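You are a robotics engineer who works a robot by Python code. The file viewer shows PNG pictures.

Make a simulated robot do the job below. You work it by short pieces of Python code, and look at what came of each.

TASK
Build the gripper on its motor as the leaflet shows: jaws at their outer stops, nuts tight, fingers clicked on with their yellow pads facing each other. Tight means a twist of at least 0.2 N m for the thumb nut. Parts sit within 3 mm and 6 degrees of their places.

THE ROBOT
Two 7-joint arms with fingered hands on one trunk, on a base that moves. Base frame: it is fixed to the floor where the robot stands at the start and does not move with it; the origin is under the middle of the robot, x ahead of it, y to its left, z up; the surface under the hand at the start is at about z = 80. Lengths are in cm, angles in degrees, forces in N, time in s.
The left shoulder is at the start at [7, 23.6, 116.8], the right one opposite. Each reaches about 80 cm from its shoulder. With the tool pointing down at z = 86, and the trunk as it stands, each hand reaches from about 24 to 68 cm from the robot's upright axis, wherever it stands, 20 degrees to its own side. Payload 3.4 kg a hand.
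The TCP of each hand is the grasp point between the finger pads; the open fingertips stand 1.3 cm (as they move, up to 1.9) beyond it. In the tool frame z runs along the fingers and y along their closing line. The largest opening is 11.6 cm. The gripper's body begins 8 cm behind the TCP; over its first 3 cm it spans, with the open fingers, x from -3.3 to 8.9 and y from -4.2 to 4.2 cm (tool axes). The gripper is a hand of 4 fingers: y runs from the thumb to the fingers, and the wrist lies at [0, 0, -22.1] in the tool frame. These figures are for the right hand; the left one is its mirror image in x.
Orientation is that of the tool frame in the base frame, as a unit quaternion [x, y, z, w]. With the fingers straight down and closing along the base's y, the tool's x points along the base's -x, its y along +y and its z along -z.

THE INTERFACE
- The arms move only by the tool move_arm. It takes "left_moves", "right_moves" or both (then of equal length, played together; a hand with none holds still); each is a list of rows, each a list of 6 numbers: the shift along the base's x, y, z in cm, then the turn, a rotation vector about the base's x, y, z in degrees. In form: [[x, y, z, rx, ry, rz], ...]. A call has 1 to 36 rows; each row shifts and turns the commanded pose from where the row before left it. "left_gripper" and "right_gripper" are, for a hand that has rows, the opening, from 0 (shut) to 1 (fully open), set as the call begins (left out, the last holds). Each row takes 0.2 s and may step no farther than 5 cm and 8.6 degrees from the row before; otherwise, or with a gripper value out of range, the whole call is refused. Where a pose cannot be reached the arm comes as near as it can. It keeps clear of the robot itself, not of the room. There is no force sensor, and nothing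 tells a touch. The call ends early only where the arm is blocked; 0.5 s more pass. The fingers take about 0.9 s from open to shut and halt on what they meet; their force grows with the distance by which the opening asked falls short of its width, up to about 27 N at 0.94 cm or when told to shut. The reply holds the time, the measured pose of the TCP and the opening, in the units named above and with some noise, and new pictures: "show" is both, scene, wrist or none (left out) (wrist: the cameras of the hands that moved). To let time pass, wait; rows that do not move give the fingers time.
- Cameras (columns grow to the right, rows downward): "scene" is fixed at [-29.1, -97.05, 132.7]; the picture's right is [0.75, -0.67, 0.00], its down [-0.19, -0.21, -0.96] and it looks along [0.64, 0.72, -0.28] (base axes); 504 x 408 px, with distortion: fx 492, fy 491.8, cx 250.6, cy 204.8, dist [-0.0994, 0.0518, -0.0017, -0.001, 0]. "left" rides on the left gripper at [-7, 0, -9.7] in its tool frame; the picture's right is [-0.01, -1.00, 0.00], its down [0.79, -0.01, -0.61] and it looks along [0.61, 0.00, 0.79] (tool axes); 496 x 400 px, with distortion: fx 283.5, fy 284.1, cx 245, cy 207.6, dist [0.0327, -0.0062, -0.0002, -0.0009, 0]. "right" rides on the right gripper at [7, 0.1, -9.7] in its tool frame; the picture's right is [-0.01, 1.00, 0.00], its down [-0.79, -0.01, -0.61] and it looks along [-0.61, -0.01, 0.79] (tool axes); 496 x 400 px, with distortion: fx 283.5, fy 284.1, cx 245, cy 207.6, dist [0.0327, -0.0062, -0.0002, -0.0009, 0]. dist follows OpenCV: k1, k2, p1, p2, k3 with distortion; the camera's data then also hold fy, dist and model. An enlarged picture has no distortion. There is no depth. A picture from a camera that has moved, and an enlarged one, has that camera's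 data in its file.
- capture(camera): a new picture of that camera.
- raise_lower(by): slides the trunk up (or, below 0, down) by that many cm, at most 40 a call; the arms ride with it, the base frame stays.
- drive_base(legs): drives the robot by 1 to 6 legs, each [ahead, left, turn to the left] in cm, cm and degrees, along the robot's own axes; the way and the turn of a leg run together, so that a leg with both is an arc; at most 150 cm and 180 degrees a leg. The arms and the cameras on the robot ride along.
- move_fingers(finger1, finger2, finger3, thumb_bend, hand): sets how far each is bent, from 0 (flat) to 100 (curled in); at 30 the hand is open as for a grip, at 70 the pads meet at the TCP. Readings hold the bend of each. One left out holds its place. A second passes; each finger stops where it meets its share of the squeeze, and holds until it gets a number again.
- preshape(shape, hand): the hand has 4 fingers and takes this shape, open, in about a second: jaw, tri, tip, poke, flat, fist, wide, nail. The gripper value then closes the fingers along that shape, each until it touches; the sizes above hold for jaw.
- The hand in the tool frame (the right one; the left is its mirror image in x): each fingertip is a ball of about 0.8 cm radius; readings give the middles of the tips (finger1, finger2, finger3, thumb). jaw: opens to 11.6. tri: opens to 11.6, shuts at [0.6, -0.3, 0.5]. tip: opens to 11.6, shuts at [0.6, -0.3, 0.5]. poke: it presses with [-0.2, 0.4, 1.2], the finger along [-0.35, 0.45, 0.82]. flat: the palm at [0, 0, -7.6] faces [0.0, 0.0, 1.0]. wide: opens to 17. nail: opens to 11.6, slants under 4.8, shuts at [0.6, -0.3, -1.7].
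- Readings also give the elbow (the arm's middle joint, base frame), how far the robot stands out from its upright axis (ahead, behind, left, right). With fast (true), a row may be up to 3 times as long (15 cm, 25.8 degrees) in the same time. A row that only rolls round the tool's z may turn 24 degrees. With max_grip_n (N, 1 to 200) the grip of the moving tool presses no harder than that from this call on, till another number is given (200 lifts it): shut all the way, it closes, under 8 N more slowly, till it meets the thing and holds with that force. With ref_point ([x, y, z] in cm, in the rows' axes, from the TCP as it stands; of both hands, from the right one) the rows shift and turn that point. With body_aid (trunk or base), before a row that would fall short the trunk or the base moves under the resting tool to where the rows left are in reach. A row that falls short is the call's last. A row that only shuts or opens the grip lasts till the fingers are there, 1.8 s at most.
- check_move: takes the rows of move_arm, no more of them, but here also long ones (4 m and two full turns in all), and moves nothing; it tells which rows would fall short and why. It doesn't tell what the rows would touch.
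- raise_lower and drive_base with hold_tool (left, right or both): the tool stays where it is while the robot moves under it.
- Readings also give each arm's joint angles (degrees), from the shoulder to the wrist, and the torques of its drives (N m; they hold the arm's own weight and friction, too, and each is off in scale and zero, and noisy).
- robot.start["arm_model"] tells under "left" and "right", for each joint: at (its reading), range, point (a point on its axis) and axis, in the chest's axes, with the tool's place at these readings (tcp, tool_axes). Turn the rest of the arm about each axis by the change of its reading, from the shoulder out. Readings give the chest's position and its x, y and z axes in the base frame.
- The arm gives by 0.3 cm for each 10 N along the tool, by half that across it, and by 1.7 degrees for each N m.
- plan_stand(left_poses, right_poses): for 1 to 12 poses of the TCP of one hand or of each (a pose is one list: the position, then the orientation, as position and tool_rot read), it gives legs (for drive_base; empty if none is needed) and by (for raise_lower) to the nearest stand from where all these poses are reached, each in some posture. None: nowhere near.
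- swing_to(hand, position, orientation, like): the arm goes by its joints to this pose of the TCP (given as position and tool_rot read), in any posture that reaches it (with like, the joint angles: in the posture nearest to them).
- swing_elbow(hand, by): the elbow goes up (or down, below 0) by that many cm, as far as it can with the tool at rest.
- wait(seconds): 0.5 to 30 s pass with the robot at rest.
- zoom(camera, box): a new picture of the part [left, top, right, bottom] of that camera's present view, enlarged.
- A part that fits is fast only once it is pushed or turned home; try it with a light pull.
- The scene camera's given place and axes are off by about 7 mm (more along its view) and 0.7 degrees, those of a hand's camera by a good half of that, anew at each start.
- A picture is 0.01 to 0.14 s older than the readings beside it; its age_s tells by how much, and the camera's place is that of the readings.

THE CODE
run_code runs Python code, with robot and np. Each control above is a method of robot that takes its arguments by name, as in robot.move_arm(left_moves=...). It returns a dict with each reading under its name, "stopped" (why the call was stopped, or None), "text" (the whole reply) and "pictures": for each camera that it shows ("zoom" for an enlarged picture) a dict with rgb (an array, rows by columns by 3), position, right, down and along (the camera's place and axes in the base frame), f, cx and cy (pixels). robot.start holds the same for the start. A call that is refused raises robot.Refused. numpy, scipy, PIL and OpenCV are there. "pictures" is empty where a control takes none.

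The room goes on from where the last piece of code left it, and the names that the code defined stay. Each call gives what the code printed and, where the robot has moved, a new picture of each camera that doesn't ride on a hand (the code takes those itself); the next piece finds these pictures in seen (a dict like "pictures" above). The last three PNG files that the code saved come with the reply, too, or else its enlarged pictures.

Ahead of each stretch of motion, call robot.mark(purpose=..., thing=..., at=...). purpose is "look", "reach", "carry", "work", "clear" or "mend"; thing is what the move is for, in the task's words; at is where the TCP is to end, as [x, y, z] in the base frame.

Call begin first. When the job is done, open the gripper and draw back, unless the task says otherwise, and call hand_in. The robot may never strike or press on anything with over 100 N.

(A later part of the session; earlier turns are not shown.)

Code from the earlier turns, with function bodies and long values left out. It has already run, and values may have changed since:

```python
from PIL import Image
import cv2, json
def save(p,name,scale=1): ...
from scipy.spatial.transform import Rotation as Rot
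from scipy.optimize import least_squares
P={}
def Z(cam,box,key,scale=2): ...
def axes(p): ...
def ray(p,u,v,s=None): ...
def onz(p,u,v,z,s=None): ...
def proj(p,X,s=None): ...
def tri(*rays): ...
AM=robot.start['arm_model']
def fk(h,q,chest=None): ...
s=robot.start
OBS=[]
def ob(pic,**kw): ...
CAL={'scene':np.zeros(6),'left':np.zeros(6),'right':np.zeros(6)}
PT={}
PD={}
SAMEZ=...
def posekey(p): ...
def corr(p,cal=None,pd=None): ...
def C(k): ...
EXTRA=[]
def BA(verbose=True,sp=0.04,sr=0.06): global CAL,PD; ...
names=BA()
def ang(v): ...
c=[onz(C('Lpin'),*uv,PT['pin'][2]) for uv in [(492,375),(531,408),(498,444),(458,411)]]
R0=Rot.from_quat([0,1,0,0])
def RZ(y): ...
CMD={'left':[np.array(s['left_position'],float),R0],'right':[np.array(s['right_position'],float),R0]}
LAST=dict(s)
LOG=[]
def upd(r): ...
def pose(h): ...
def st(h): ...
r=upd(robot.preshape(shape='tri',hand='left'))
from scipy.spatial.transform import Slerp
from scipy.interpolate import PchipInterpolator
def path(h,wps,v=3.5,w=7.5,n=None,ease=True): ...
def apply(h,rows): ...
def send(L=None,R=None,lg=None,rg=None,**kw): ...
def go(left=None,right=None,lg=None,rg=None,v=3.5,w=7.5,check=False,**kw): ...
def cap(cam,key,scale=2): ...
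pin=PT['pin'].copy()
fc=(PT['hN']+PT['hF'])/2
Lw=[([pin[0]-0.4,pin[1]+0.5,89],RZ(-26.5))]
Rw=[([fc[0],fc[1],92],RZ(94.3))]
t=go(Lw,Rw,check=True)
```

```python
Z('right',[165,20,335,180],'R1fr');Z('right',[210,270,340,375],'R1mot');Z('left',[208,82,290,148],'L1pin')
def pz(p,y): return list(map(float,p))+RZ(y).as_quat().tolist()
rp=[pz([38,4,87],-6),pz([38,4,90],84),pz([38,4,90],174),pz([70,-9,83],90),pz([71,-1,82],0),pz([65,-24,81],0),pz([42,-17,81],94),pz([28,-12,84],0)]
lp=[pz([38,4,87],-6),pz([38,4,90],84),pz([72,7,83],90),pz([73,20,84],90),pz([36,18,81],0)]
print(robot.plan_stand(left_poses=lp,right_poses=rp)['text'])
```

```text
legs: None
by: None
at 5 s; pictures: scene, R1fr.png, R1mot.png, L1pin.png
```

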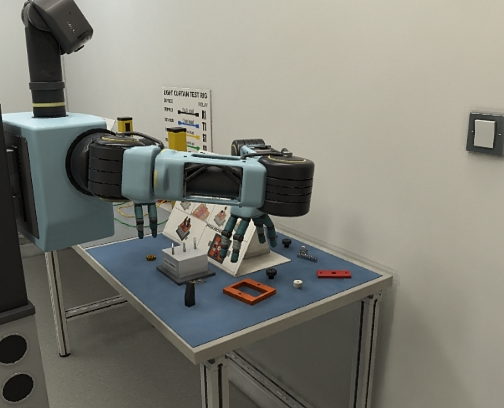

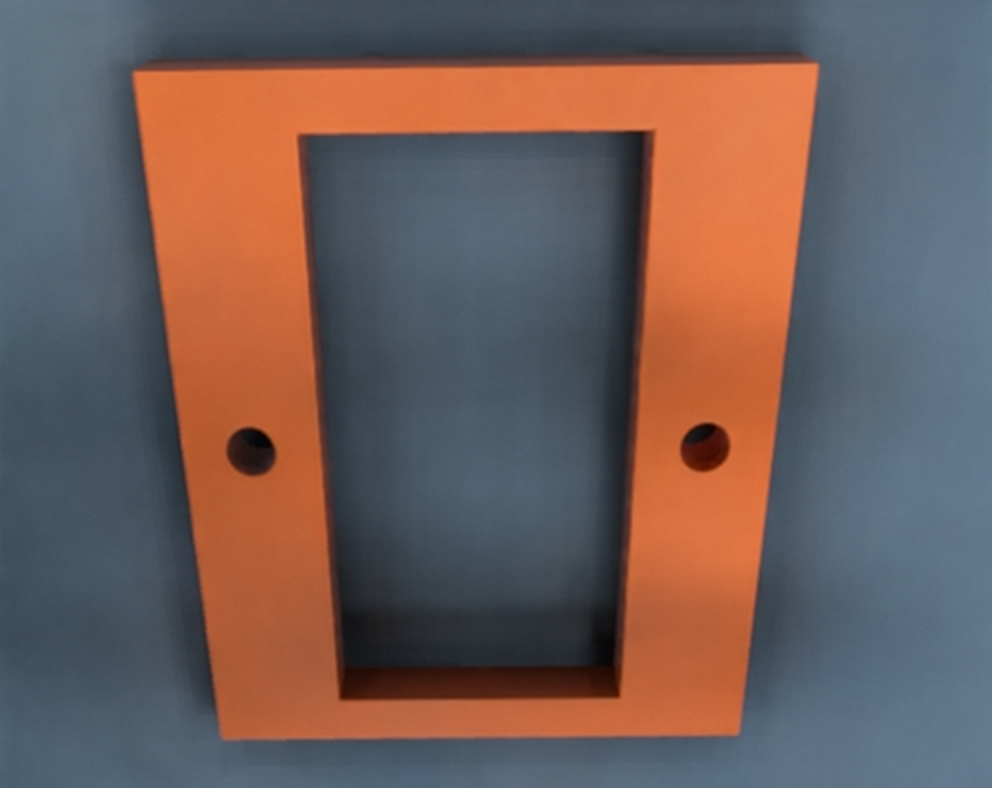

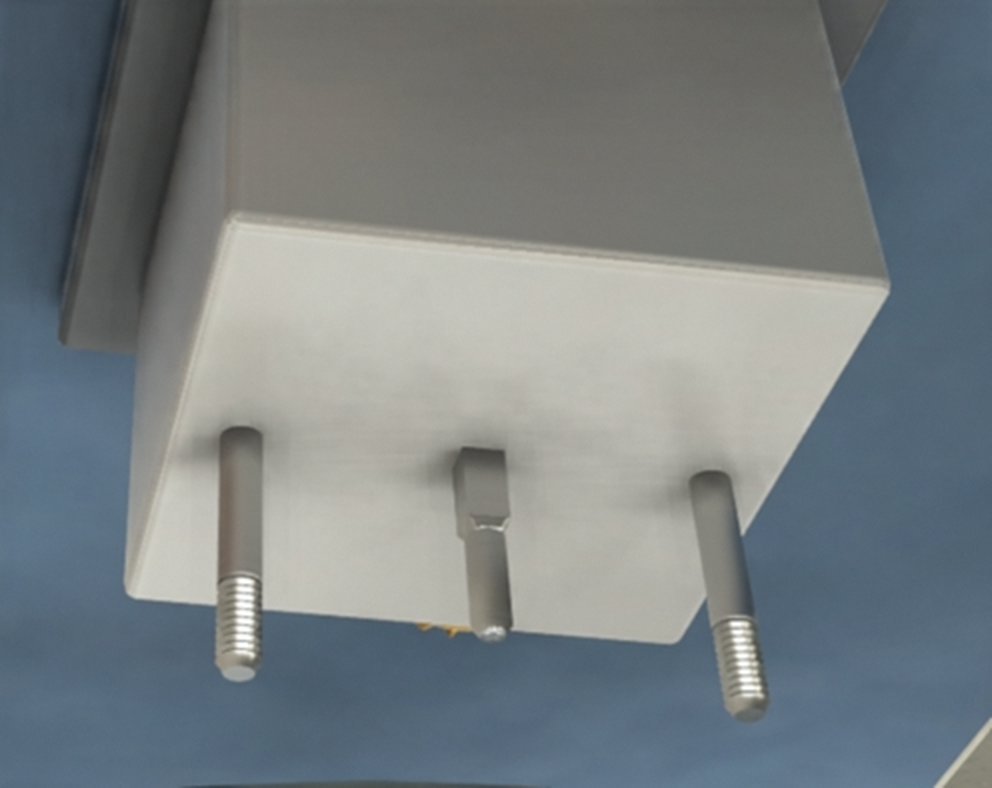

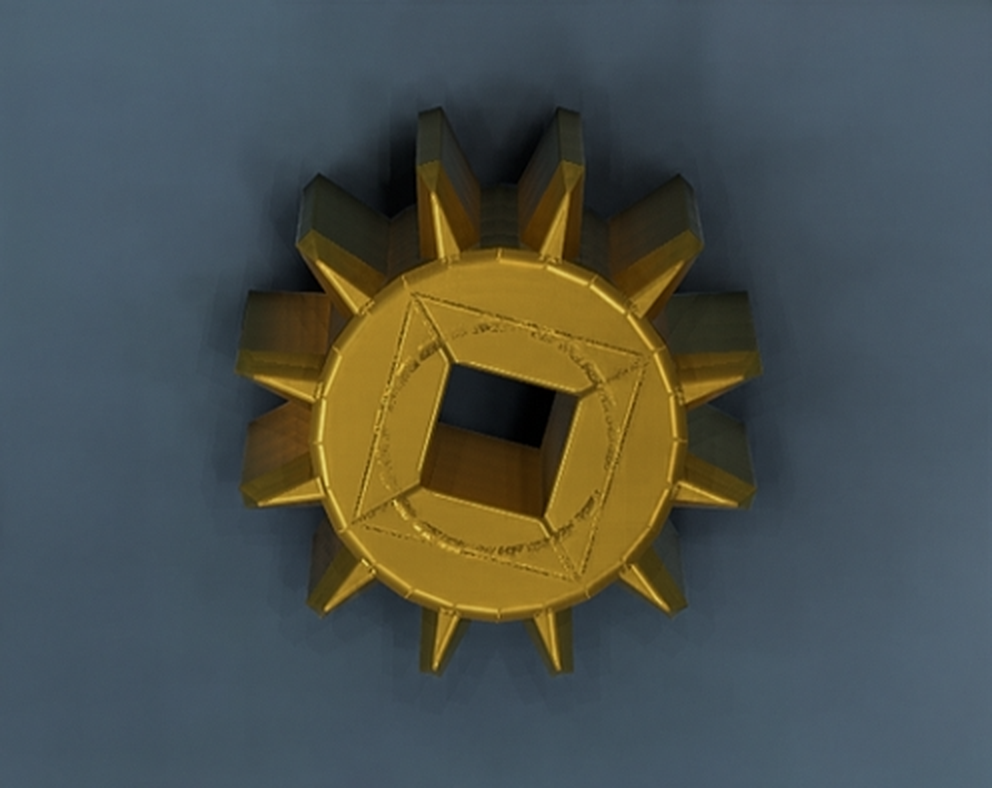

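```python
ob('R1fr',hF=(251,451),hN=(705,447),fFR=(134,71),fNR=(818,63),fNL=(741,735),fFL=(221,740),wFR=(298,135),wNR=(656,130),wNL=(620,697),wFL=(340,699))
ob('R1mot',sF=(238,673),sN=(748,714,2),sh=(492,634),mFR=(232,219,4),mNR=(887,287,4),mNL=(678,642,4),mFL=(128,595,4))
ob('L1pin',pin=(499.5,440,2))
ob('L1',mNL=(919,208,2))
ob('R1',nut1=(215,290,1))
names=BA()
for n in ['sF','sN','sh','mNR','pin','hN','hF','cap','nut1','nut2','bM']: print(n,PT[n])
print('motor yaw',ang(PT['sF']-PT['sN']),np.linalg.norm(PT['sF']-PT['sN']),'frame yaw',ang(PT['hF']-PT['hN']),np.linalg.norm(PT['hF']-PT['hN']))
c=[onz(C('L1pin'),*uv,PT['pin'][2]) for uv in [(454,363),(580,392),(543,518),(419,485)]]
print([ (round(ang(c[(i+1)%4]-c[i]),1),round(np.linalg.norm(c[(i+1)%4]-c[i]),2)) for i in range(4)])
print('tooth tip r',[np.linalg.norm((onz(C('L1pin'),*uv,PT['pin'][2]-0.15)-PT['pin'])[:2]) for uv in [(237,362),(762,365),(241,495),(755,497)]])
print('tooth base',[(z,np.linalg.norm((onz(C('L1pin'),431,108,z)-PT['pin'])[:2])) for z in (79.8,80,80.2)])
print('leaf BR',tri(ray(C('Lfr'),257,166),ray(C('Sfr'),197,260),ray(C('Rleaf'),524,52),ray(C('R1'),413,409)))
print('leaf BL',tri(ray(C('Lwide'),141,74),ray(C('Swide'),472,470)))
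a=tri(ray(C('Lfr'),257,166),ray(C('Sfr'),197,260),ray(C('Rleaf'),524,52))[0]
b=tri(ray(C('Rleaf'),562,217),ray(C('Swide'),894,517))[0]; c=tri(ray(C('Rleaf'),583,406),ray(C('Swide'),961,358))[0]
d=(c-b)/np.linalg.norm(c-b); print(d)
LTR=tri((a,d),ray(C('Rleaf'),589,737))[0]; print('top R',LTR)
aL=tri(ray(C('Lwide'),141,74),ray(C('Swide'),472,470))[0]
LTL=tri((aL,d),ray(C('Sleaf'),286,71)); print('top L',LTL); LTL=LTL[0]
for uv in [(90,494),(76,512),(560,526),(560,552)]: print('table',onz(C('Rleaf'),*uv,80))
for uv in [(201,684),(990,762)]: print('table',onz(C('Lwide'),*uv,80))
print('col corner',tri(ray(C('Sunder'),160,388),ray(C('Lunder'),757,560)))
print('leg top',[onz(C('Sunder2'),*uv,76) for uv in [(215,610),(172,592),(288,560)]])
print('rack2',onz(C('Sback'),165,224,80),onz(C('Sback'),268,212,80))
print('finger1',onz(C('Sfin'),410,630,80),onz(C('Sfin'),331,595,80),onz(C('Sfin'),510,584,80))
```

```text
cost 13.634354106044746 n 230
scene [ 0.114 -0.436 -0.612  0.371  0.158  0.317] +- [0.284 0.304 0.293 0.103 0.139 0.083]
left [ 0.153 -0.335  0.314  0.05   0.046 -0.494] +- [0.109 0.176 0.213 0.125 0.117 0.153]
right [-0.254  0.17  -0.12   0.153  0.111 -0.197] +- [0.087 0.163 0.205 0.1   0.151 0.129]
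sF [41.402  3.568 89.078]
sN [34.868  4.266 89.07 ]
sh [38.129  3.922 88.339]
mNR [33.465 -0.361 85.881]
pin [36.131 17.964 81.038]
hN [ 39.067 -17.226  81.198]
hF [ 45.627 -16.718  81.204]
cap [ 53.137 -22.808  81.733]
nut1 [ 52.318 -14.243  82.342]
nut2 [71.408 -1.273 82.343]
bM [ 65.331 -24.243  80.834]
motor yaw -6.095727378935762 6.571232471515031 frame yaw 4.425957133042133 6.579816523715841
[(np.float64(-128.3), np.float64(0.65)), (np.float64(139.5), np.float64(0.68)), (np.float64(49.4), np.float64(0.66)), (np.float64(-41.4), np.float64(0.65))]
tooth tip r [np.float64(1.378521103380194), np.float64(1.3731618949897295), np.float64(1.3840612318873655), np.float64(1.3799534795062653)]
tooth base [(79.8, np.float64(1.3400086190993648)), (80, np.float64(1.3910961536031814)), (80.2, np.float64(1.4423525525265808))]
leaf BR (array([45.472, -7.885, 80.511]), [0.051, 0.088, 0.062, 0.025])
leaf BL (array([49.848, 33.788, 80.689]), [0.024, 0.024])
[ 0.463 -0.067  0.884]
top R [ 59.316  -9.831 106.993]
top L (array([ 63.796,  31.578, 106.69 ]), [0.37, 0.37])
table [ 74.847 -33.073  80.   ]
table [ 76.639 -34.362  80.   ]
table [78.173  0.903 80.   ]
table [80.976  1.493 80.   ]
table [25.049 38.456 80.   ]
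table [21.136 -0.379 80.   ]
col corner (array([ -5.041, -10.62 ,  89.994]), [0.351, 0.351])
leg top [array([ 20.401, -30.133,  76.   ]), array([ 19.755, -27.578,  76.   ]), array([ 25.603, -29.271,  76.   ])]
rack2 [72.62   7.668 80.   ] [75.29   6.477 80.   ]
finger1 [ 27.517 -12.973  80.   ] [ 27.298 -11.406  80.   ] [ 29.306 -12.809  80.   ]
at 5 s; pictures: none, as the robot has not moved
```

```python
def ik(h,p,R,chest,q0,ez=None):
    m=AM[h]; rg=np.array(m['range'],float)
    def f(q):
        o,t,Rt=fk(h,q,chest)
        r=[t-p,20*Rot.from_matrix(Rt@R.as_matrix().T).as_rotvec(),1e-3*(q-q0)]
        if ez is not None: r.append([0.05*(o[3][2]-ez)])
        return np.concatenate(r)
    S=least_squares(f,np.clip(q0,rg[:,0]+.1,rg[:,1]-.1),bounds=(rg[:,0],rg[:,1]))
    o,t,Rt=fk(h,S.x,chest); return S.x,o,np.linalg.norm(t-p)
def segd(a,b,c,d,n=40):
    A=a+np.linspace(0,1,n)[:,None]*(b-a); B=c+np.linspace(0,1,n*2)[:,None]*(d-c)
    return np.linalg.norm(A[:,None]-B[None],axis=2).min()
LBR=np.array([45.47,-7.9,80.5]);LBL=np.array([49.85,33.8,80.6])
def clr(o): return min(segd(o[3],o[5],LTR,LTL),segd(o[3],o[5],LTR,LBR),segd(o[1],o[3],LTR,LTL))
def chestat(x,y,z,hd=0):
    Rm=Rot.from_euler('z',hd,degrees=True).as_matrix(); return (np.array([x,y,z])+Rm@[0.35,-0.1,0],Rm.T)
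for dx,dy,cz in [(21,2,125),(21,2,131),(21,2,137),(21,2,141),(18,2,133),(15,2,130)]:
    print('stand',dx,dy,cz)
    for h,nm,p,y in [('left','rack2',[73.4,10,83],-90),('left','fin2',[73,20,85],-90),('right','rack1',[70.5,-9,83],90),('right','nut2',[71.4,-3,82.3],90),('right','motor',[38,4,88],0),('left','motor',[38,4,88],0)]:
        q0=np.array(LAST[h+'_joint angles'],float)
        q,o,e=ik(h,np.array(p,float),RZ(y),chestat(dx,dy,cz),q0,ez=cz-3)
        print('  ',h,nm,'err %.1f'%e,'clear %.1f'%clr(o),'elbow',o[3].round(0),q.round(0))
```

```text
stand 21 2 125
   left rack2 err 0.0 clear 6.3 elbow [ 55.  28. 122.] [  87.   10. -127.   64.  -75.   55. -129.]
   left fin2 err 0.0 clear 6.1 elbow [ 53.  37. 122.] [  86.   31. -117.   77.  -87.   61. -133.]
   right rack1 err 0.0 clear 8.6 elbow [ 54. -29. 122.] [  86.   20. -123.   78.   94.  -56. -123.]
   right nut2 err 0.0 clear 7.2 elbow [ 55. -22. 122.] [  87.    6. -128.   66.  105.  -54. -124.]
   right motor err 0.0 clear 14.8 elbow [ 55. -18. 122.] [  86.   -2. -119.  126.   69.  -69.   43.]
   left motor err 0.0 clear 16.7 elbow [ 55.  26. 122.] [  87.    6. -122.  134. -116.   70.   43.]
stand 21 2 131
   left rack2 err 0.0 clear 7.4 elbow [ 55.  23. 126.] [  84.   -2. -147.   51.  -52.   44. -140.]
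   left fin2 err 0.0 clear 7.7 elbow [ 54.  33. 128.] [  87.   19. -137.   67.  -70.   46. -139.]
   right rack1 err 0.0 clear 8.7 elbow [ 55. -23. 128.] [  88.    6. -145.   67.  116.  -40. -130.]
   right nut2 err 0.0 clear 7.7 elbow [ 55. -17. 125.] [  83.   -6. -147.   53.  126.  -43. -134.]
   right motor err 0.0 clear 18.0 elbow [ 54. -15. 128.] [  87.  -10. -131.  118.   65.  -57.   47.]
   left motor err 0.0 clear 19.4 elbow [ 55.  22. 128.] [  87.   -3. -134.  126. -122.   57.   49.]
stand 21 2 137
   left rack2 err 0.1 clear 6.4 elbow [ 52.  20. 124.] [  67.   -8. -147.   27.  -48.   47. -150.]
   left fin2 err 0.0 clear 8.1 elbow [ 54.  29. 130.] [  79.   10. -147.   53.  -54.   39. -149.]
   right rack1 err 0.0 clear 8.3 elbow [ 54. -21. 128.] [  76.    1. -147.   51.  122.  -38. -138.]
   right nut2 err 0.1 clear 6.5 elbow [ 51. -15. 124.] [  66.  -11. -147.   29.  128.  -46. -144.]
   right motor err 0.0 clear 20.6 elbow [ 52.  -9. 133.] [  87.  -23. -144.  108.   64.  -42.   54.]
   left motor err 0.0 clear 21.1 elbow [ 53.  16. 134.] [  88.  -18. -147.  115. -125.   43.   60.]
stand 21 2 141
   left rack2 err 1.1 clear 5.4 elbow [ 49.  19. 124.] [  53.   -9. -106.   12.  -90.   50. -154.]
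   left fin2 err 0.0 clear 7.8 elbow [ 53.  26. 129.] [  69.    5. -147.   37.  -49.   40. -157.]
   right rack1 err 0.1 clear 7.5 elbow [ 52. -18. 127.] [  64.   -4. -147.   33.  127.  -40. -147.]
   right nut2 err 1.0 clear 5.2 elbow [ 48. -13. 124.] [  46.  -14.  -56.   10.   38.  -53. -153.]
   right motor err 0.0 clear 20.6 elbow [ 52. -11. 133.] [  77.  -21. -147.  100.   60.  -44.   51.]
   left motor err 0.0 clear 21.1 elbow [ 53.  19. 132.] [  76.  -11. -147.  107. -129.   47.   52.]
stand 18 2 133
   left rack2 err 0.1 clear 5.0 elbow [ 49.  19. 121.] [  69.  -10. -147.   21.  -44.   54. -154.]
   left fin2 err 0.0 clear 7.4 elbow [ 52.  28. 128.] [  83.    9. -147.   50.  -49.   44. -153.]
   right rack1 err 0.0 clear 7.5 elbow [ 52. -20. 126.] [  81.    0. -147.   49.  128.  -43. -143.]
   right nut2 err 0.1 clear 5.3 elbow [ 49. -15. 122.] [  70.  -12. -147.   26.  133.  -51. -148.]
   right motor err 0.0 clear 19.8 elbow [ 51. -15. 130.] [  87.  -10. -134.  113.   67.  -52.   42.]
   left motor err 0.0 clear 21.0 elbow [ 52.  22. 130.] [  87.   -2. -137.  120. -120.   52.   44.]
stand 15 2 130
   left rack2 err 0.6 clear 3.3 elbow [ 46.  18. 118.] [  64.   -9.  -94.   11.  -96.   64. -157.]
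   left fin2 err 0.0 clear 6.3 elbow [ 49.  27. 125.] [  83.    6. -147.   40.  -43.   51. -160.]
   right rack1 err 0.0 clear 6.4 elbow [ 49. -19. 124.] [  82.   -1. -147.   42.  134.  -49. -149.]
   right nut2 err 0.4 clear 3.2 elbow [ 45. -13. 118.] [  59.  -16.  -40.    9.   29.  -67. -157.]
   right motor err 0.0 clear 19.6 elbow [ 49. -19. 127.] [  87.   -1. -127.  114.   70.  -58.   32.]
   left motor err 0.0 clear 21.6 elbow [ 49.  27. 127.] [  87.    7. -129.  121. -116.   59.   32.]
at 5 s; pictures: none, as the robot has not moved
```

```python
robot.mark(purpose='look',thing='leaflet (top row), trunk up to working height',at=CMD['right'][0].tolist())
r=upd(robot.raise_lower(by=12.5,hold_tool='both')); print(r['text'])
Z('scene',[170,148,290,245],'Sleaf2')
```

```text
t: 7.7
left_position: [35.45, 18.53, 88.97]
left_tool_rot: [0.228, 0.974, 0.0, 0.001]
left_gripper_width: 4.75
left_shape: tri
left_bend: [53.0, 53.0, 53.0, 54.0]
left_fingertips: [[-1.89, 3.11, 0.54], [1.87, 3.2, 0.49], [1.99, -3.18, 0.48], [-1.91, -3.15, 0.49]]
left_joint angles: [70.9, 55.0, -104.8, 120.3, -116.4, 70.1, -44.9]
left_joint torques: [7.85, 1.9, 4.43, 1.82, -0.21, -0.06, 0.23]
left_elbow: [23.52, 44.3, 122.57]
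right_position: [42.12, -17.0, 92.01]
right_tool_rot: [0.732, -0.681, -0.002, -0.001]
right_gripper_width: 11.6
right_shape: jaw
right_bend: [30.0, 30.0, 30.0, 30.0]
right_fingertips: [[1.83, 6.6, 0.48], [-1.91, 6.63, 0.6], [-1.93, -6.61, 0.47], [1.89, -6.62, 0.51]]
right_joint angles: [71.4, 47.7, -95.5, 108.2, 71.7, -75.8, -120.8]
right_joint torques: [11.23, 1.92, 4.97, 2.27, -0.09, 0.02, -0.12]
right_elbow: [26.48, -42.01, 122.51]
trunk travel left (down, up): [-80.0, 14.0]
robot x, y, heading: [0.05, 0.01, -0.0]
stands out: [49.8, 26.3, 51.1, 48.4]
chest position: [0.32, -0.05, 129.21]
chest axes: [[1.0, 0.0, -0.0025], [0.0, 1.0, -0.0001], [0.0025, 0.0001, 1.0]]
at 8 s; pictures: scene, Sleaf2.png
```

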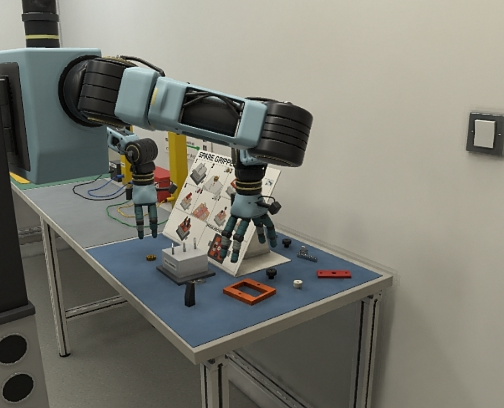

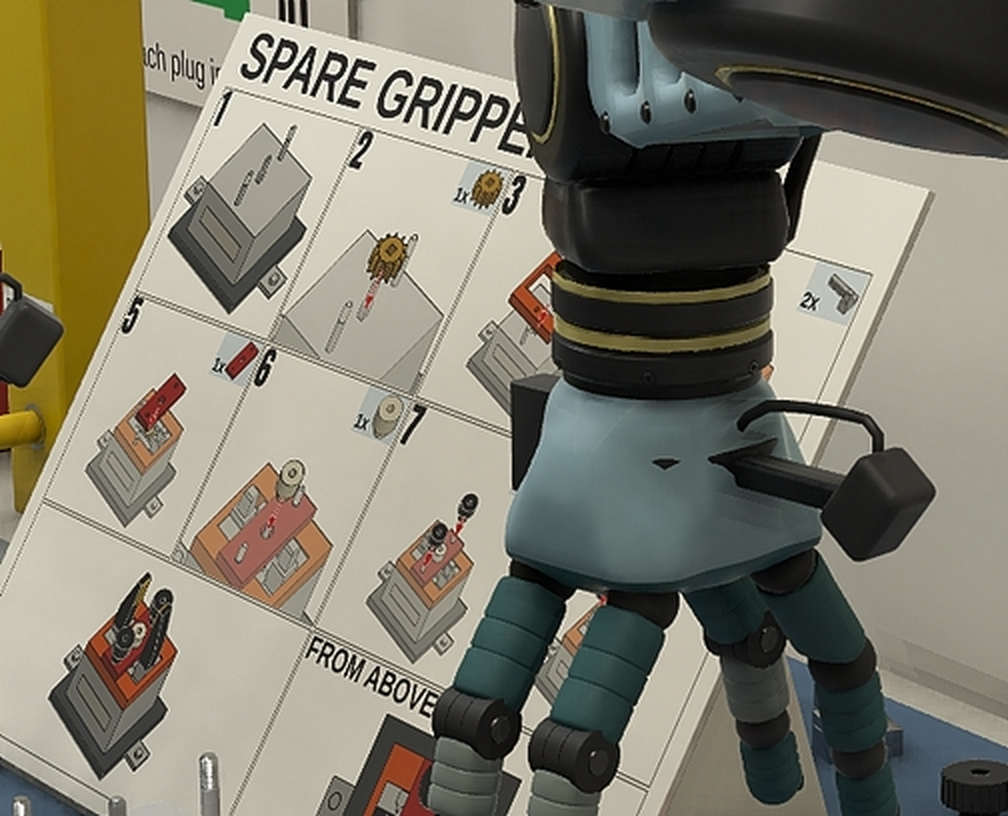

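```python
from scipy.ndimage import map_coordinates, gaussian_filter
def tipsW(h):
    p,R=pose(h); return p+R.apply(np.array(LAST[h+'_fingertips']))
def overlay(key,pts=None,lines=None,out=None,circ=None,crop=None):
    p=C(key); s_=p['scale']; im=np.array(Image.fromarray(p['rgb']).resize((int(p['rgb'].shape[1]*s_),int(p['rgb'].shape[0]*s_)),Image.LANCZOS))
    if pts is not None:
        for u,v in proj(p,pts): cv2.drawMarker(im,(int(round(u)),int(round(v))),(255,0,255),cv2.MARKER_CROSS,9,1)
    for l in (lines or []):
        cv2.polylines(im,[np.round(proj(p,l)*16).astype(np.int32)],False,(0,255,0),1,cv2.LINE_AA,4)
    if crop: im=im[crop[1]:crop[3],crop[0]:crop[2]]
    Image.fromarray(im).save((out or key+'_o')+'.png')
def ring(c,r,n=(0,0,1),k=48):
    n=np.array(n,float); n/=np.linalg.norm(n); a=np.cross(n,[1,0.1,0.2]); a/=np.linalg.norm(a); b=np.cross(n,a); t=np.linspace(0,2*np.pi,k)
    return np.array(c)+r*(np.cos(t)[:,None]*a+np.sin(t)[:,None]*b)
def ballring(key,c,r=0.8):
    o=C(key)['position']; d=np.array(c)-o; D=np.linalg.norm(d); return ring(c-d*(r/D)**2,r*np.sqrt(1-(r/D)**2),d)
Z('left',[130,80,370,274],'L2'); overlay('L2',tipsW('left'),[ballring('L2',c) for c in tipsW('left')]+[ring(PT['pin'],0.93)])
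cap('right','R2'); overlay('R2',tipsW('right'),[ballring('R2',c) for c in tipsW('right')])
for h,k in (('left','L2'),('right','R2')):
    p,R=pose(h); print(h,R.inv().apply(P[k]['position']-p),R.inv().apply(P[k]['along']),R.inv().apply(P[k]['right']))
```

```text
left [-6.974  0.135 -9.716] [ 0.606 -0.007  0.796] [-0.008 -1.    -0.003]
right [ 6.921 -0.036 -9.54 ] [-0.606 -0.004  0.796] [-0.008  1.    -0.001]
at 8 s; pictures: L2_o.png, R2.png, R2_o.png
```

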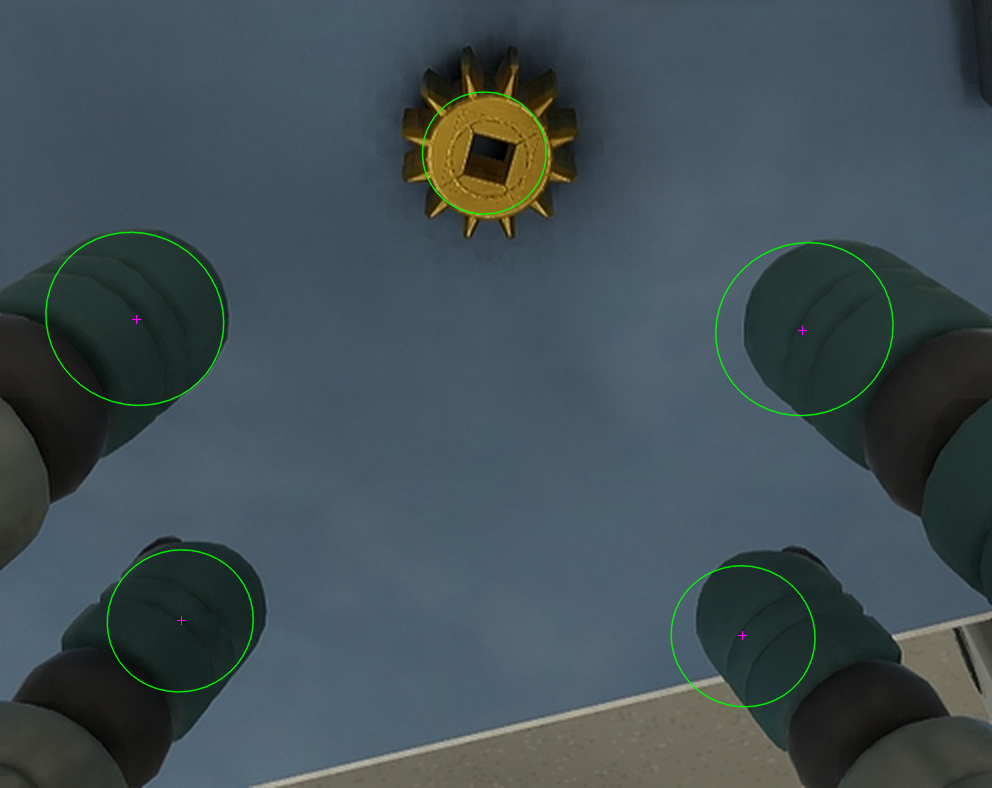

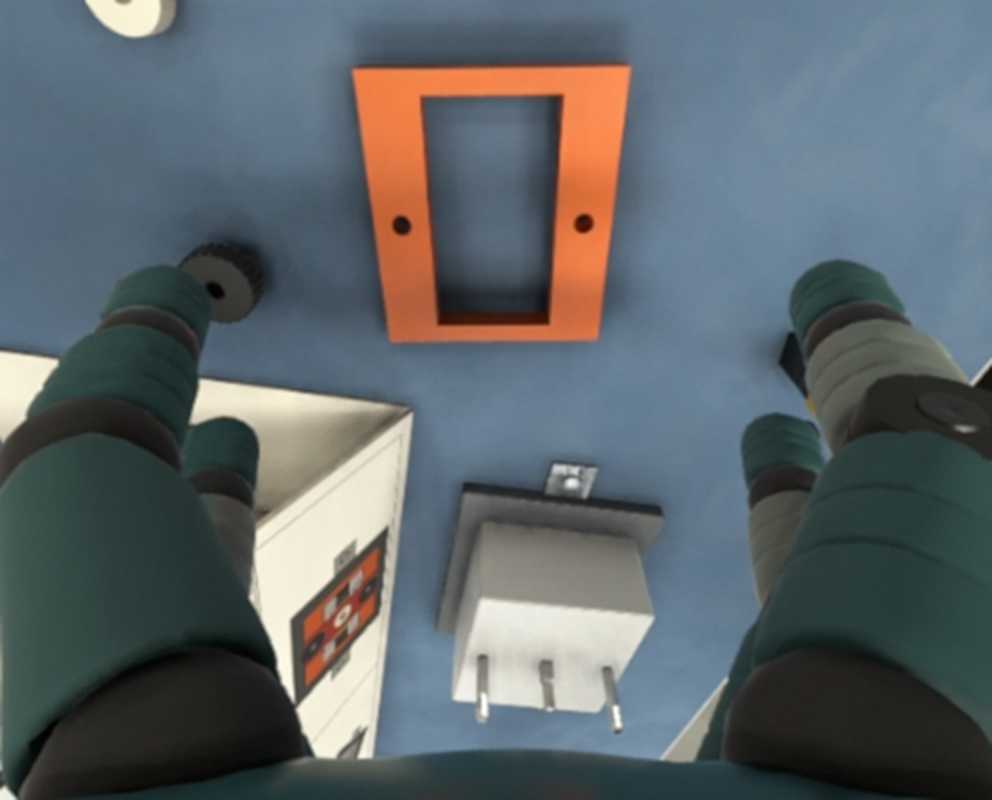

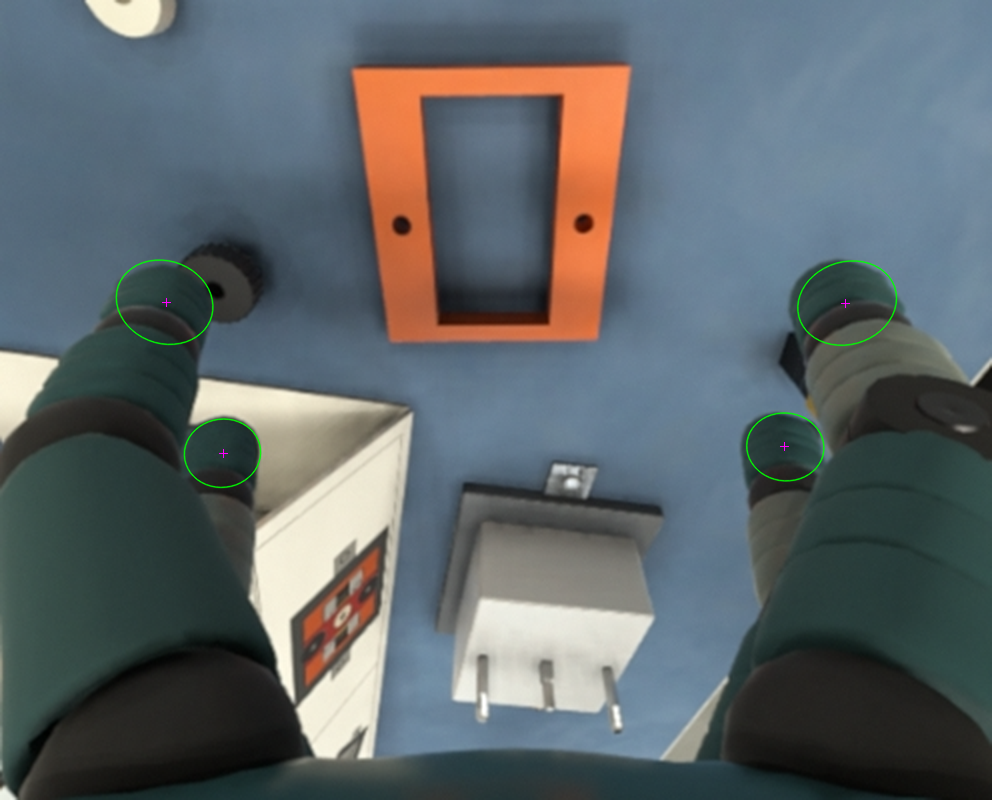

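```python
for k in ('R1','R2','L1','L2'): print(k,P[k]['position'],P[k]['right'],P[k]['along'],P[k]['position'].dtype, repr(P[k]['along'][0]))
for l in LOG: print(l['t'],l['left_position'],l['right_position'],l['left_tool_rot'],l['right_tool_rot'])
for h in ('left','right'):
  for l in [s]+LOG:
    o,t,Rt=fk(h,l[h+'_joint angles'],(np.array(l['chest position']),l['chest axes'])); print(h,t-np.array(l[h+'_position']))
for k,l,h in (('Lmot',s,'left'),('L1',LOG[1],'left'),('L2',LOG[2],'left'),('Rfr',s,'right'),('R1',LOG[1],'right'),('R2',LOG[2],'right')):
    R=Rot.from_quat(l[h+'_tool_rot']); print(k,R.inv().apply(P[k]['position']-np.array(l[h+'_position'])),np.degrees((R.inv()*Rot.from_matrix(axes(P[k]))).as_rotvec()))
```

```text
R1 [ 42.69 -24.06 101.54] [-0.998 -0.066  0.001] [-0.04   0.609 -0.792] float64 np.float64(-0.0404)
R2 [ 42.67 -23.94 101.52] [-0.998 -0.064  0.003] [-0.041  0.608 -0.793] float64 np.float64(-0.0414)
L1 [41.83 15.62 98.73] [-0.436 -0.9    0.   ] [-0.544  0.263 -0.797] float64 np.float64(-0.5441)
L2 [41.74 15.56 98.7 ] [-0.437 -0.9    0.003] [-0.544  0.262 -0.797] float64 np.float64(-0.5445)
0.9 [46.17, 15.62, 113.25] [43.06, -18.94, 110.29] [0.0, 1.0, 0.0, -0.001] [0.0, 1.0, 0.0, -0.001]
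5.1 [35.41, 18.7, 89.06] [42.14, -16.9, 91.89] [0.228, 0.974, -0.001, 0.001] [0.732, -0.681, -0.002, -0.001]
7.7 [35.45, 18.53, 88.97] [42.12, -17.0, 92.01] [0.228, 0.974, 0.0, 0.001] [0.732, -0.681, -0.002, -0.001]
left [-0.376 -0.064  0.191]
left [-0.372 -0.024  0.174]
left [-0.265  0.009  0.11 ]
left [-0.179 -0.029  0.123]
right [-0.352 -0.088  0.122]
right [-0.331 -0.084  0.201]
right [-0.412  0.107  0.215]
right [-0.233  0.029  0.055]
Lmot [-6.85  0.16 -9.63] [-29.26   29.302 -86.983]
L1 [-7.143  0.075 -9.653] [-29.178  29.331 -87.018]
L2 [-6.974  0.135 -9.716] [-28.974  29.463 -86.9  ]
Rfr [ 6.849  0.    -9.566] [-29.132 -29.54   86.978]
R1 [ 7.14  -0.02  -9.681] [-29.129 -29.388  86.852]
R2 [ 6.921 -0.036 -9.54 ] [-29.176 -29.279  86.975]
at 8 s; pictures: none, as the robot has not moved
```

```python
MOUNT={'left':[], 'right':[]}
def addmount(k,l):
    h=P[k]['cam']; R=Rot.from_quat(l[h+'_tool_rot'])
    MOUNT[h].append((R.inv().apply(P[k]['position']-np.array(l[h+'_position'])),R.inv()*Rot.from_matrix(axes(P[k]))))
for k,l in (('Lmot',s),('L1',LOG[1]),('L2',LOG[2]),('Rfr',s),('R1',LOG[1]),('R2',LOG[2])): addmount(k,l)
def mount(h): return np.mean([m[0] for m in MOUNT[h]],0),Rot.concatenate([m[1] for m in MOUNT[h]]).mean()
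def toolpic(k,cal=None):
    """picture k with its camera placed in the tool frame"""
    h=P[k]['cam']; t,R=mount(h); q=dict(P[k]); q['position']=t; q['right'],q['down'],q['along']=R.as_matrix().T
    return corr(q,cal,{})
def toolpose(k):
    """tool pose in the world as the (fitted) picture k tells it"""
    a=C(k); b=toolpic(k); R=axes(a)@axes(b).T; return a['position']-R@b['position'],Rot.from_matrix(R)
def tipcon(k,pts,uv,sig):
    return lambda pt,cal:((np.mean(proj(toolpic(k,cal),pts),0)-np.array(uv))/sig)
EXTRA[:]=[tipcon('L2',[[-1.9,3.16,.5],[-1.9,-3.16,.5]],(486.5,323),np.array([5,8])),tipcon('L2',[[1.9,3.16,.5],[1.9,-3.16,.5]],(481,617),np.array([5,8])),
 tipcon('R2',[[1.9,6.6,.5],[1.9,-6.6,.5]],(501.5,303.5),np.array([3,4])),tipcon('R2',[[-1.9,6.6,.5],[-1.9,-6.6,.5]],(500.5,451.5),np.array([3,4]))]
ob('L2',pin=(490,159))
names=BA(sp=.07,sr=.08)
for n in ['sF','sN','sh','mNR','pin','hN','hF']: print(n,PT[n])
print(toolpose('L2')[0],pose('left')[0],CMD['left'][0]); print(toolpose('R2')[0],pose('right')[0],CMD['right'][0])
```

```text
cost 15.234071782214105 n 246
scene [ 0.054 -0.419 -0.866  0.367  0.152  0.333] +- [0.278 0.242 0.319 0.102 0.133 0.091]
left [-0.004 -0.267  0.299  0.056  0.008 -0.463] +- [0.047 0.065 0.132 0.139 0.142 0.143]
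right [-0.177  0.15  -0.127  0.179  0.101 -0.191] +- [0.061 0.064 0.121 0.107 0.15  0.129]
sF [41.347  3.671 89.023]
sN [34.797  4.374 89.016]
sh [38.066  4.028 88.283]
mNR [33.39  -0.266 85.822]
pin [36.071 18.12  80.962]
hN [ 39.    -17.175  81.125]
hF [ 45.578 -16.668  81.131]
[35.476 18.541 89.005] [35.45 18.53 88.97] [35.684 18.656 89.   ]
[ 42.117 -16.961  91.947] [ 42.12 -17.    92.01] [ 42.229 -16.731  92.   ]
at 8 s; pictures: none, as the robot has not moved
```

```python
OFF={'left':CMD['left'][0]-toolpose('L2')[0],'right':CMD['right'][0]-toolpose('R2')[0]}
NEAR={'left':np.array([-1.9,0,.5]),'right':np.array([1.9,0,.5])}
def tcp_for(h,pt,R,tool=None): return np.array(pt,float)-R.apply(NEAR[h] if tool is None else tool)
def wp(h,pt,R,tool=None): return (tcp_for(h,pt,R,tool)+OFF[h],R)
pin=PT['pin']; Rg=RZ(-25.8)
g=np.array([pin[0],pin[1],80.78])
robot.mark(purpose='reach',thing='pinion',at=tcp_for('left',g,Rg).tolist())
go(left=[wp('left',g+[0,0,2.5],Rg),wp('left',g,Rg)],v=2.0); st('left')
Z('left',[150,90,340,243],'L3'); addmount('L3',LAST); overlay('L3',tipsW('left'),[ballring('L3',c) for c in tipsW('left')]+[ring(PT['pin'],0.93)])
Z('scene',[125,232,175,272],'S3')
```

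```text
NOTE ["left joints allow a turn about the tool's z of: [140.0, -260.0]"]
left t 9.4 pos [34.29 18.64 82.2 ] rpy [ -1.356   0.277 -25.769] cmd [34.569 19.061 81.275] w 4.75 
  q [63.0, 51.0, -107.5, 111.1, -121.7, 61.7, -45.4] tq [2.09, 3.2, -1.24, -2.33, -1.01, 0.33, 0.13] elbow [23.75, 42.8, 119.87] 
  tips [[-1.89, 3.11, 0.54], [1.87, 3.2, 0.49], [1.78, -3.1, 0.24], [-1.91, -3.15, 0.49]] bend [53.0, 53.0, 55.0, 54.0]
at 9 s; pictures: scene, L3.png, L3_o.png, S3.png
```

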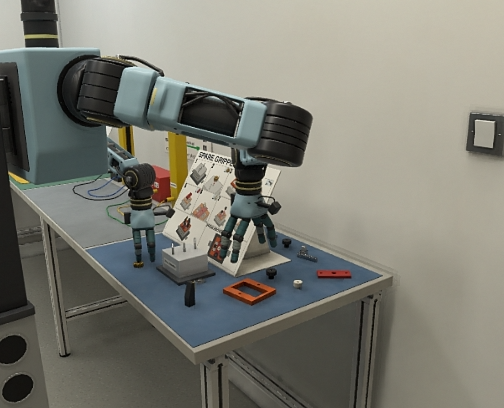

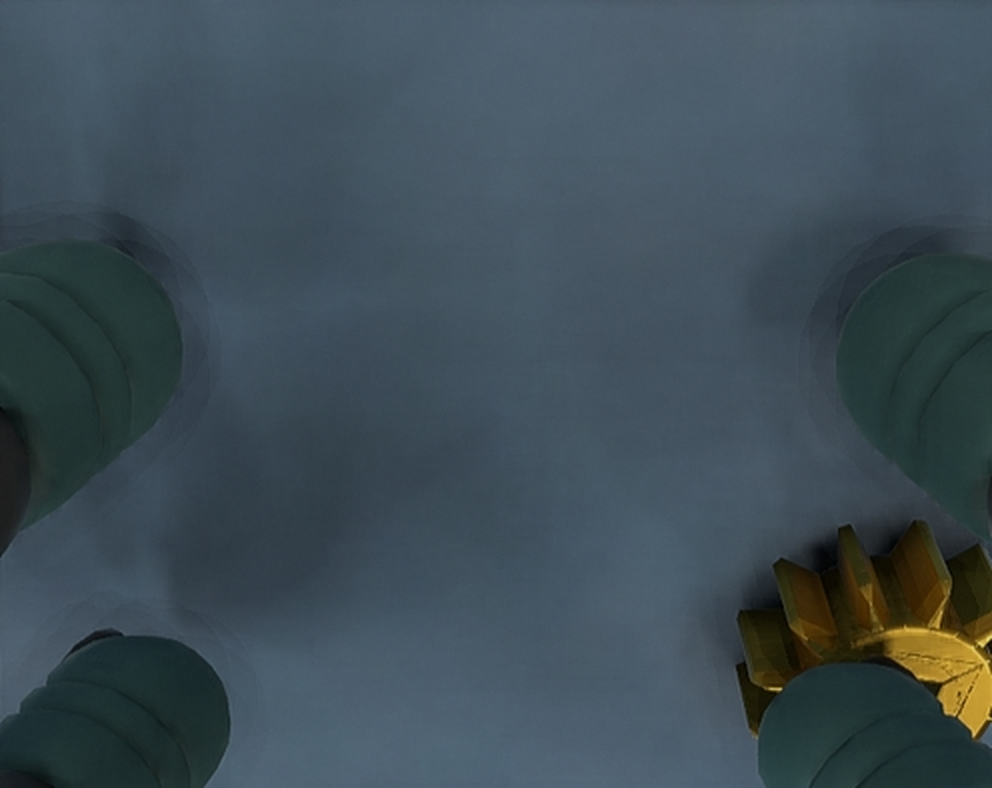

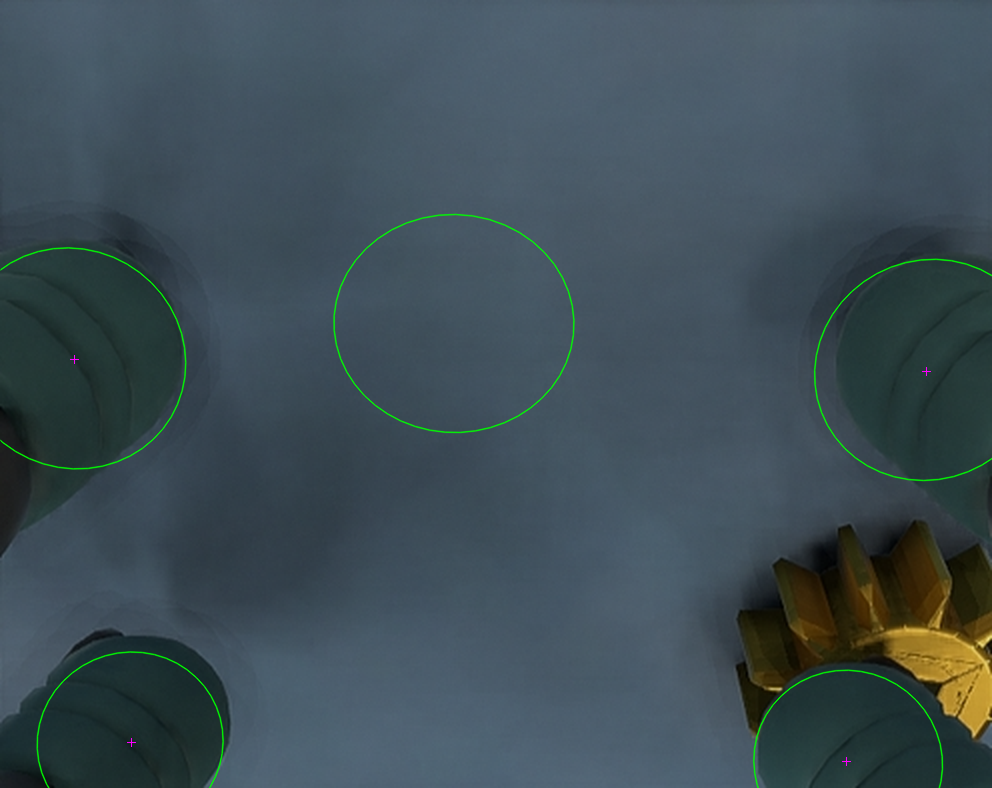

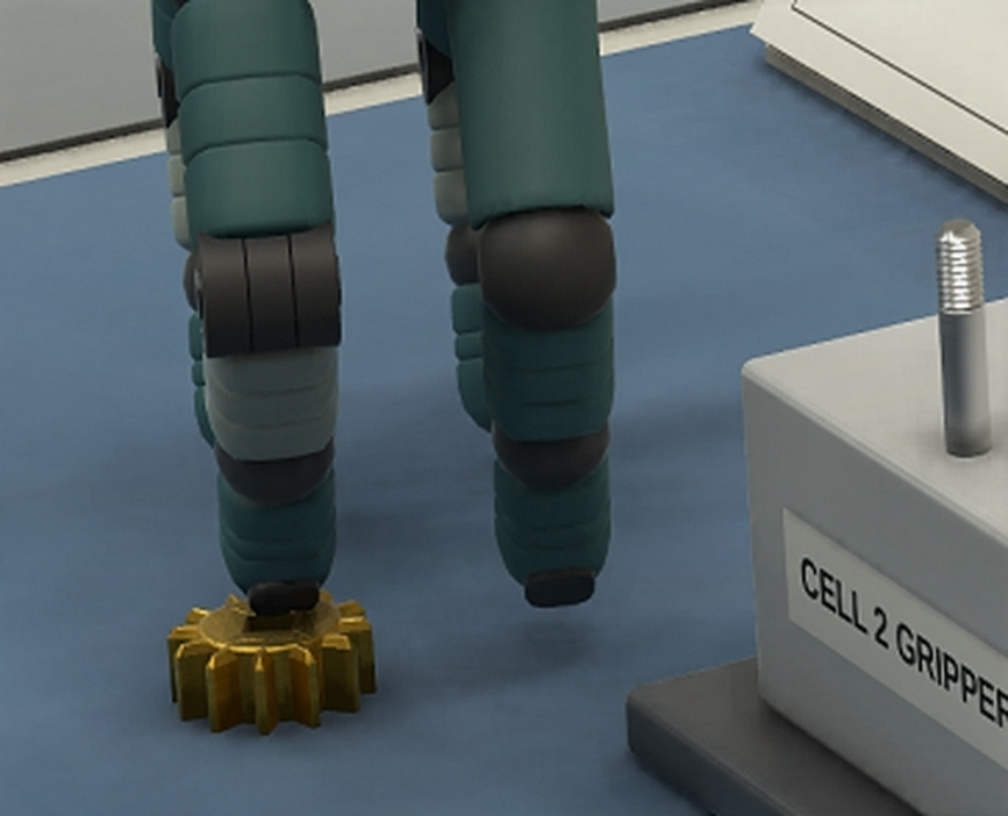

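```python
MOUNT['left'].pop()
pn=onz(C('S3'),270,627,80.96); print('pinion now',pn)
robot.mark(purpose='mend',thing='pinion',at=tcp_for('left',[pn[0],pn[1],84.3],Rg).tolist())
up=(CMD['left'][0]+[0,0,3.0],Rg)
go(left=[up,wp('left',[pn[0],pn[1],84.3],Rg)],v=2.0); st('left')
Z('left',[150,50,340,203],'L4'); addmount('L4',LAST)
Z('scene',[118,238,168,278],'S4')
```

```text
pinion now [30.736 15.96  80.96 ]
NOTE ["left joints allow a turn about the tool's z of: [160.0, -250.0]"]
left t 11.2 pos [28.82 17.02 84.9 ] rpy [ -0.086  -0.137 -25.903] cmd [29.234 16.902 84.795] w 4.72 
  q [63.5, 53.6, -110.3, 125.6, -129.9, 68.0, -32.8] tq [6.22, 1.67, 3.58, 2.39, -0.09, 0.02, 0.24] elbow [23.22, 43.73, 119.81] 
  tips [[-1.89, 3.11, 0.54], [1.87, 3.2, 0.49], [1.94, -3.27, 0.55], [-1.91, -3.15, 0.49]] bend [53.0, 53.0, 53.0, 54.0]
at 11 s; pictures: scene, L4.png, S4.png
```

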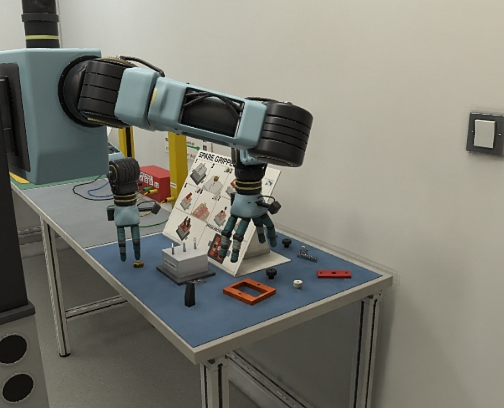

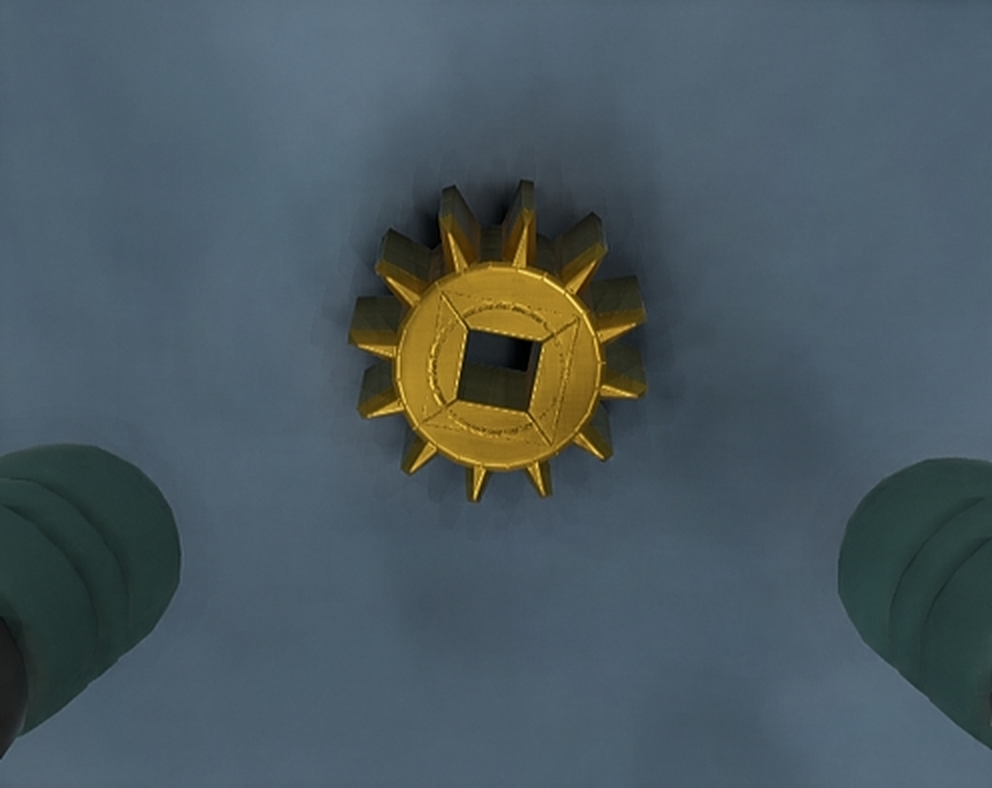

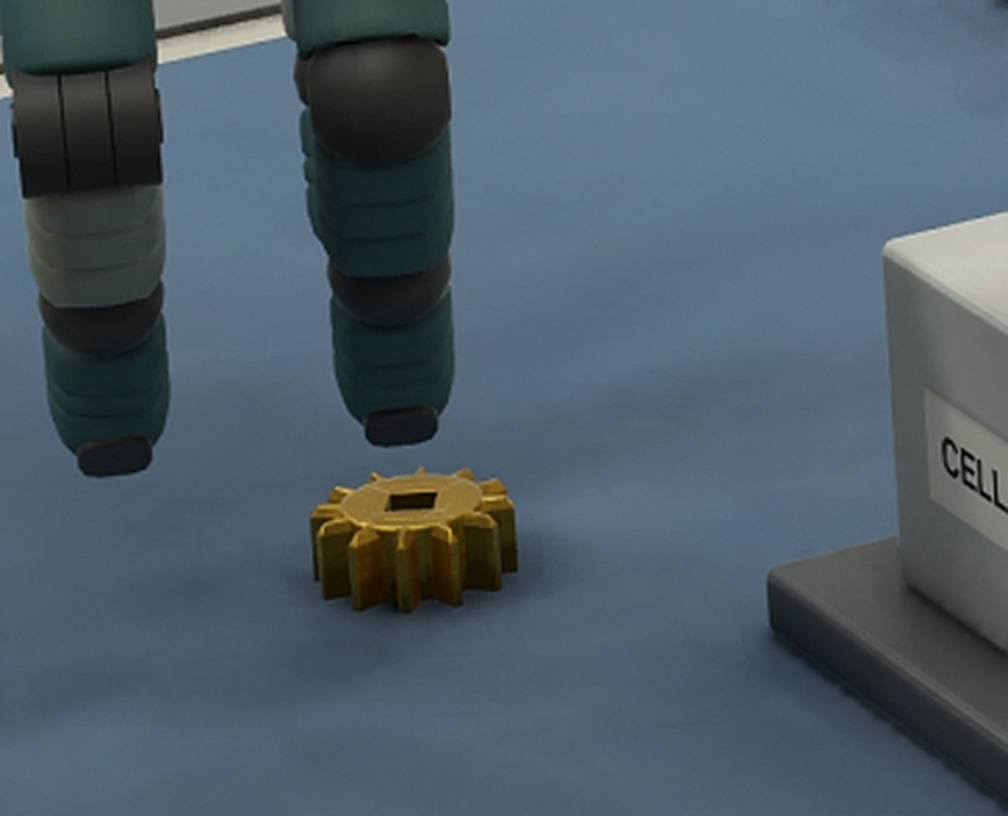

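```python
ob('L4',pin2=(501,369)); ob('S4',pin2=(413,501,2.5)); SAMEZ.append(['pin','pin2'])
BA(False,sp=.07,sr=.08); print(PT['pin2'],PT['pin'])
c=[onz(C('L4'),*uv,PT['pin2'][2]) for uv in [(468,330),(542,341),(531,412),(456,400)]]
a=np.mean([(ang(c[(i+1)%4]-c[i]))%90 for i in range(4)]); print('sq',a)
OFF['left']=CMD['left'][0]-(toolpose('L4')[0]+pose('left')[0])/2; print(OFF['left'],toolpose('L4')[0])
Rg=RZ(a-75); g=np.array([PT['pin2'][0],PT['pin2'][1],80.85])
robot.mark(purpose='reach',thing='pinion',at=tcp_for('left',g,Rg).tolist())
go(left=[wp('left',g+[0,0,1.7],Rg),wp('left',g,Rg)],v=1.5); st('left')
Z('left',[150,90,340,243],'L5'); addmount('L5',LAST); overlay('L5',tipsW('left'),[ballring('L5',c) for c in tipsW('left')]+[ring(PT['pin2'],0.93)])
Z('scene',[118,238,168,278],'S5')
```

```text
[30.809 16.107 80.971] [36.06  18.133 80.97 ]
sq 56.05818093526054
[ 0.37  -0.082 -0.123] [28.909 16.949 84.936]
NOTE ["left joints allow a turn about the tool's z of: [160.0, -240.0]"]
left t 12.5 pos [29.07 16.5  81.35] rpy [ -0.019   0.113 -19.   ] cmd [29.382 16.641 81.227] w 4.72 
  q [58.9, 49.8, -110.0, 118.9, -132.5, 65.1, -26.5] tq [6.5, 1.63, 3.39, 2.37, -0.23, -0.06, 0.18] elbow [23.27, 42.76, 118.04] 
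  tips [[-1.89, 3.11, 0.54], [1.87, 3.2, 0.49], [1.94, -3.27, 0.55], [-1.91, -3.15, 0.49]] bend [53.0, 53.0, 53.0, 54.0]
at 13 s; pictures: scene, L5.png, L5_o.png, S5.png
```

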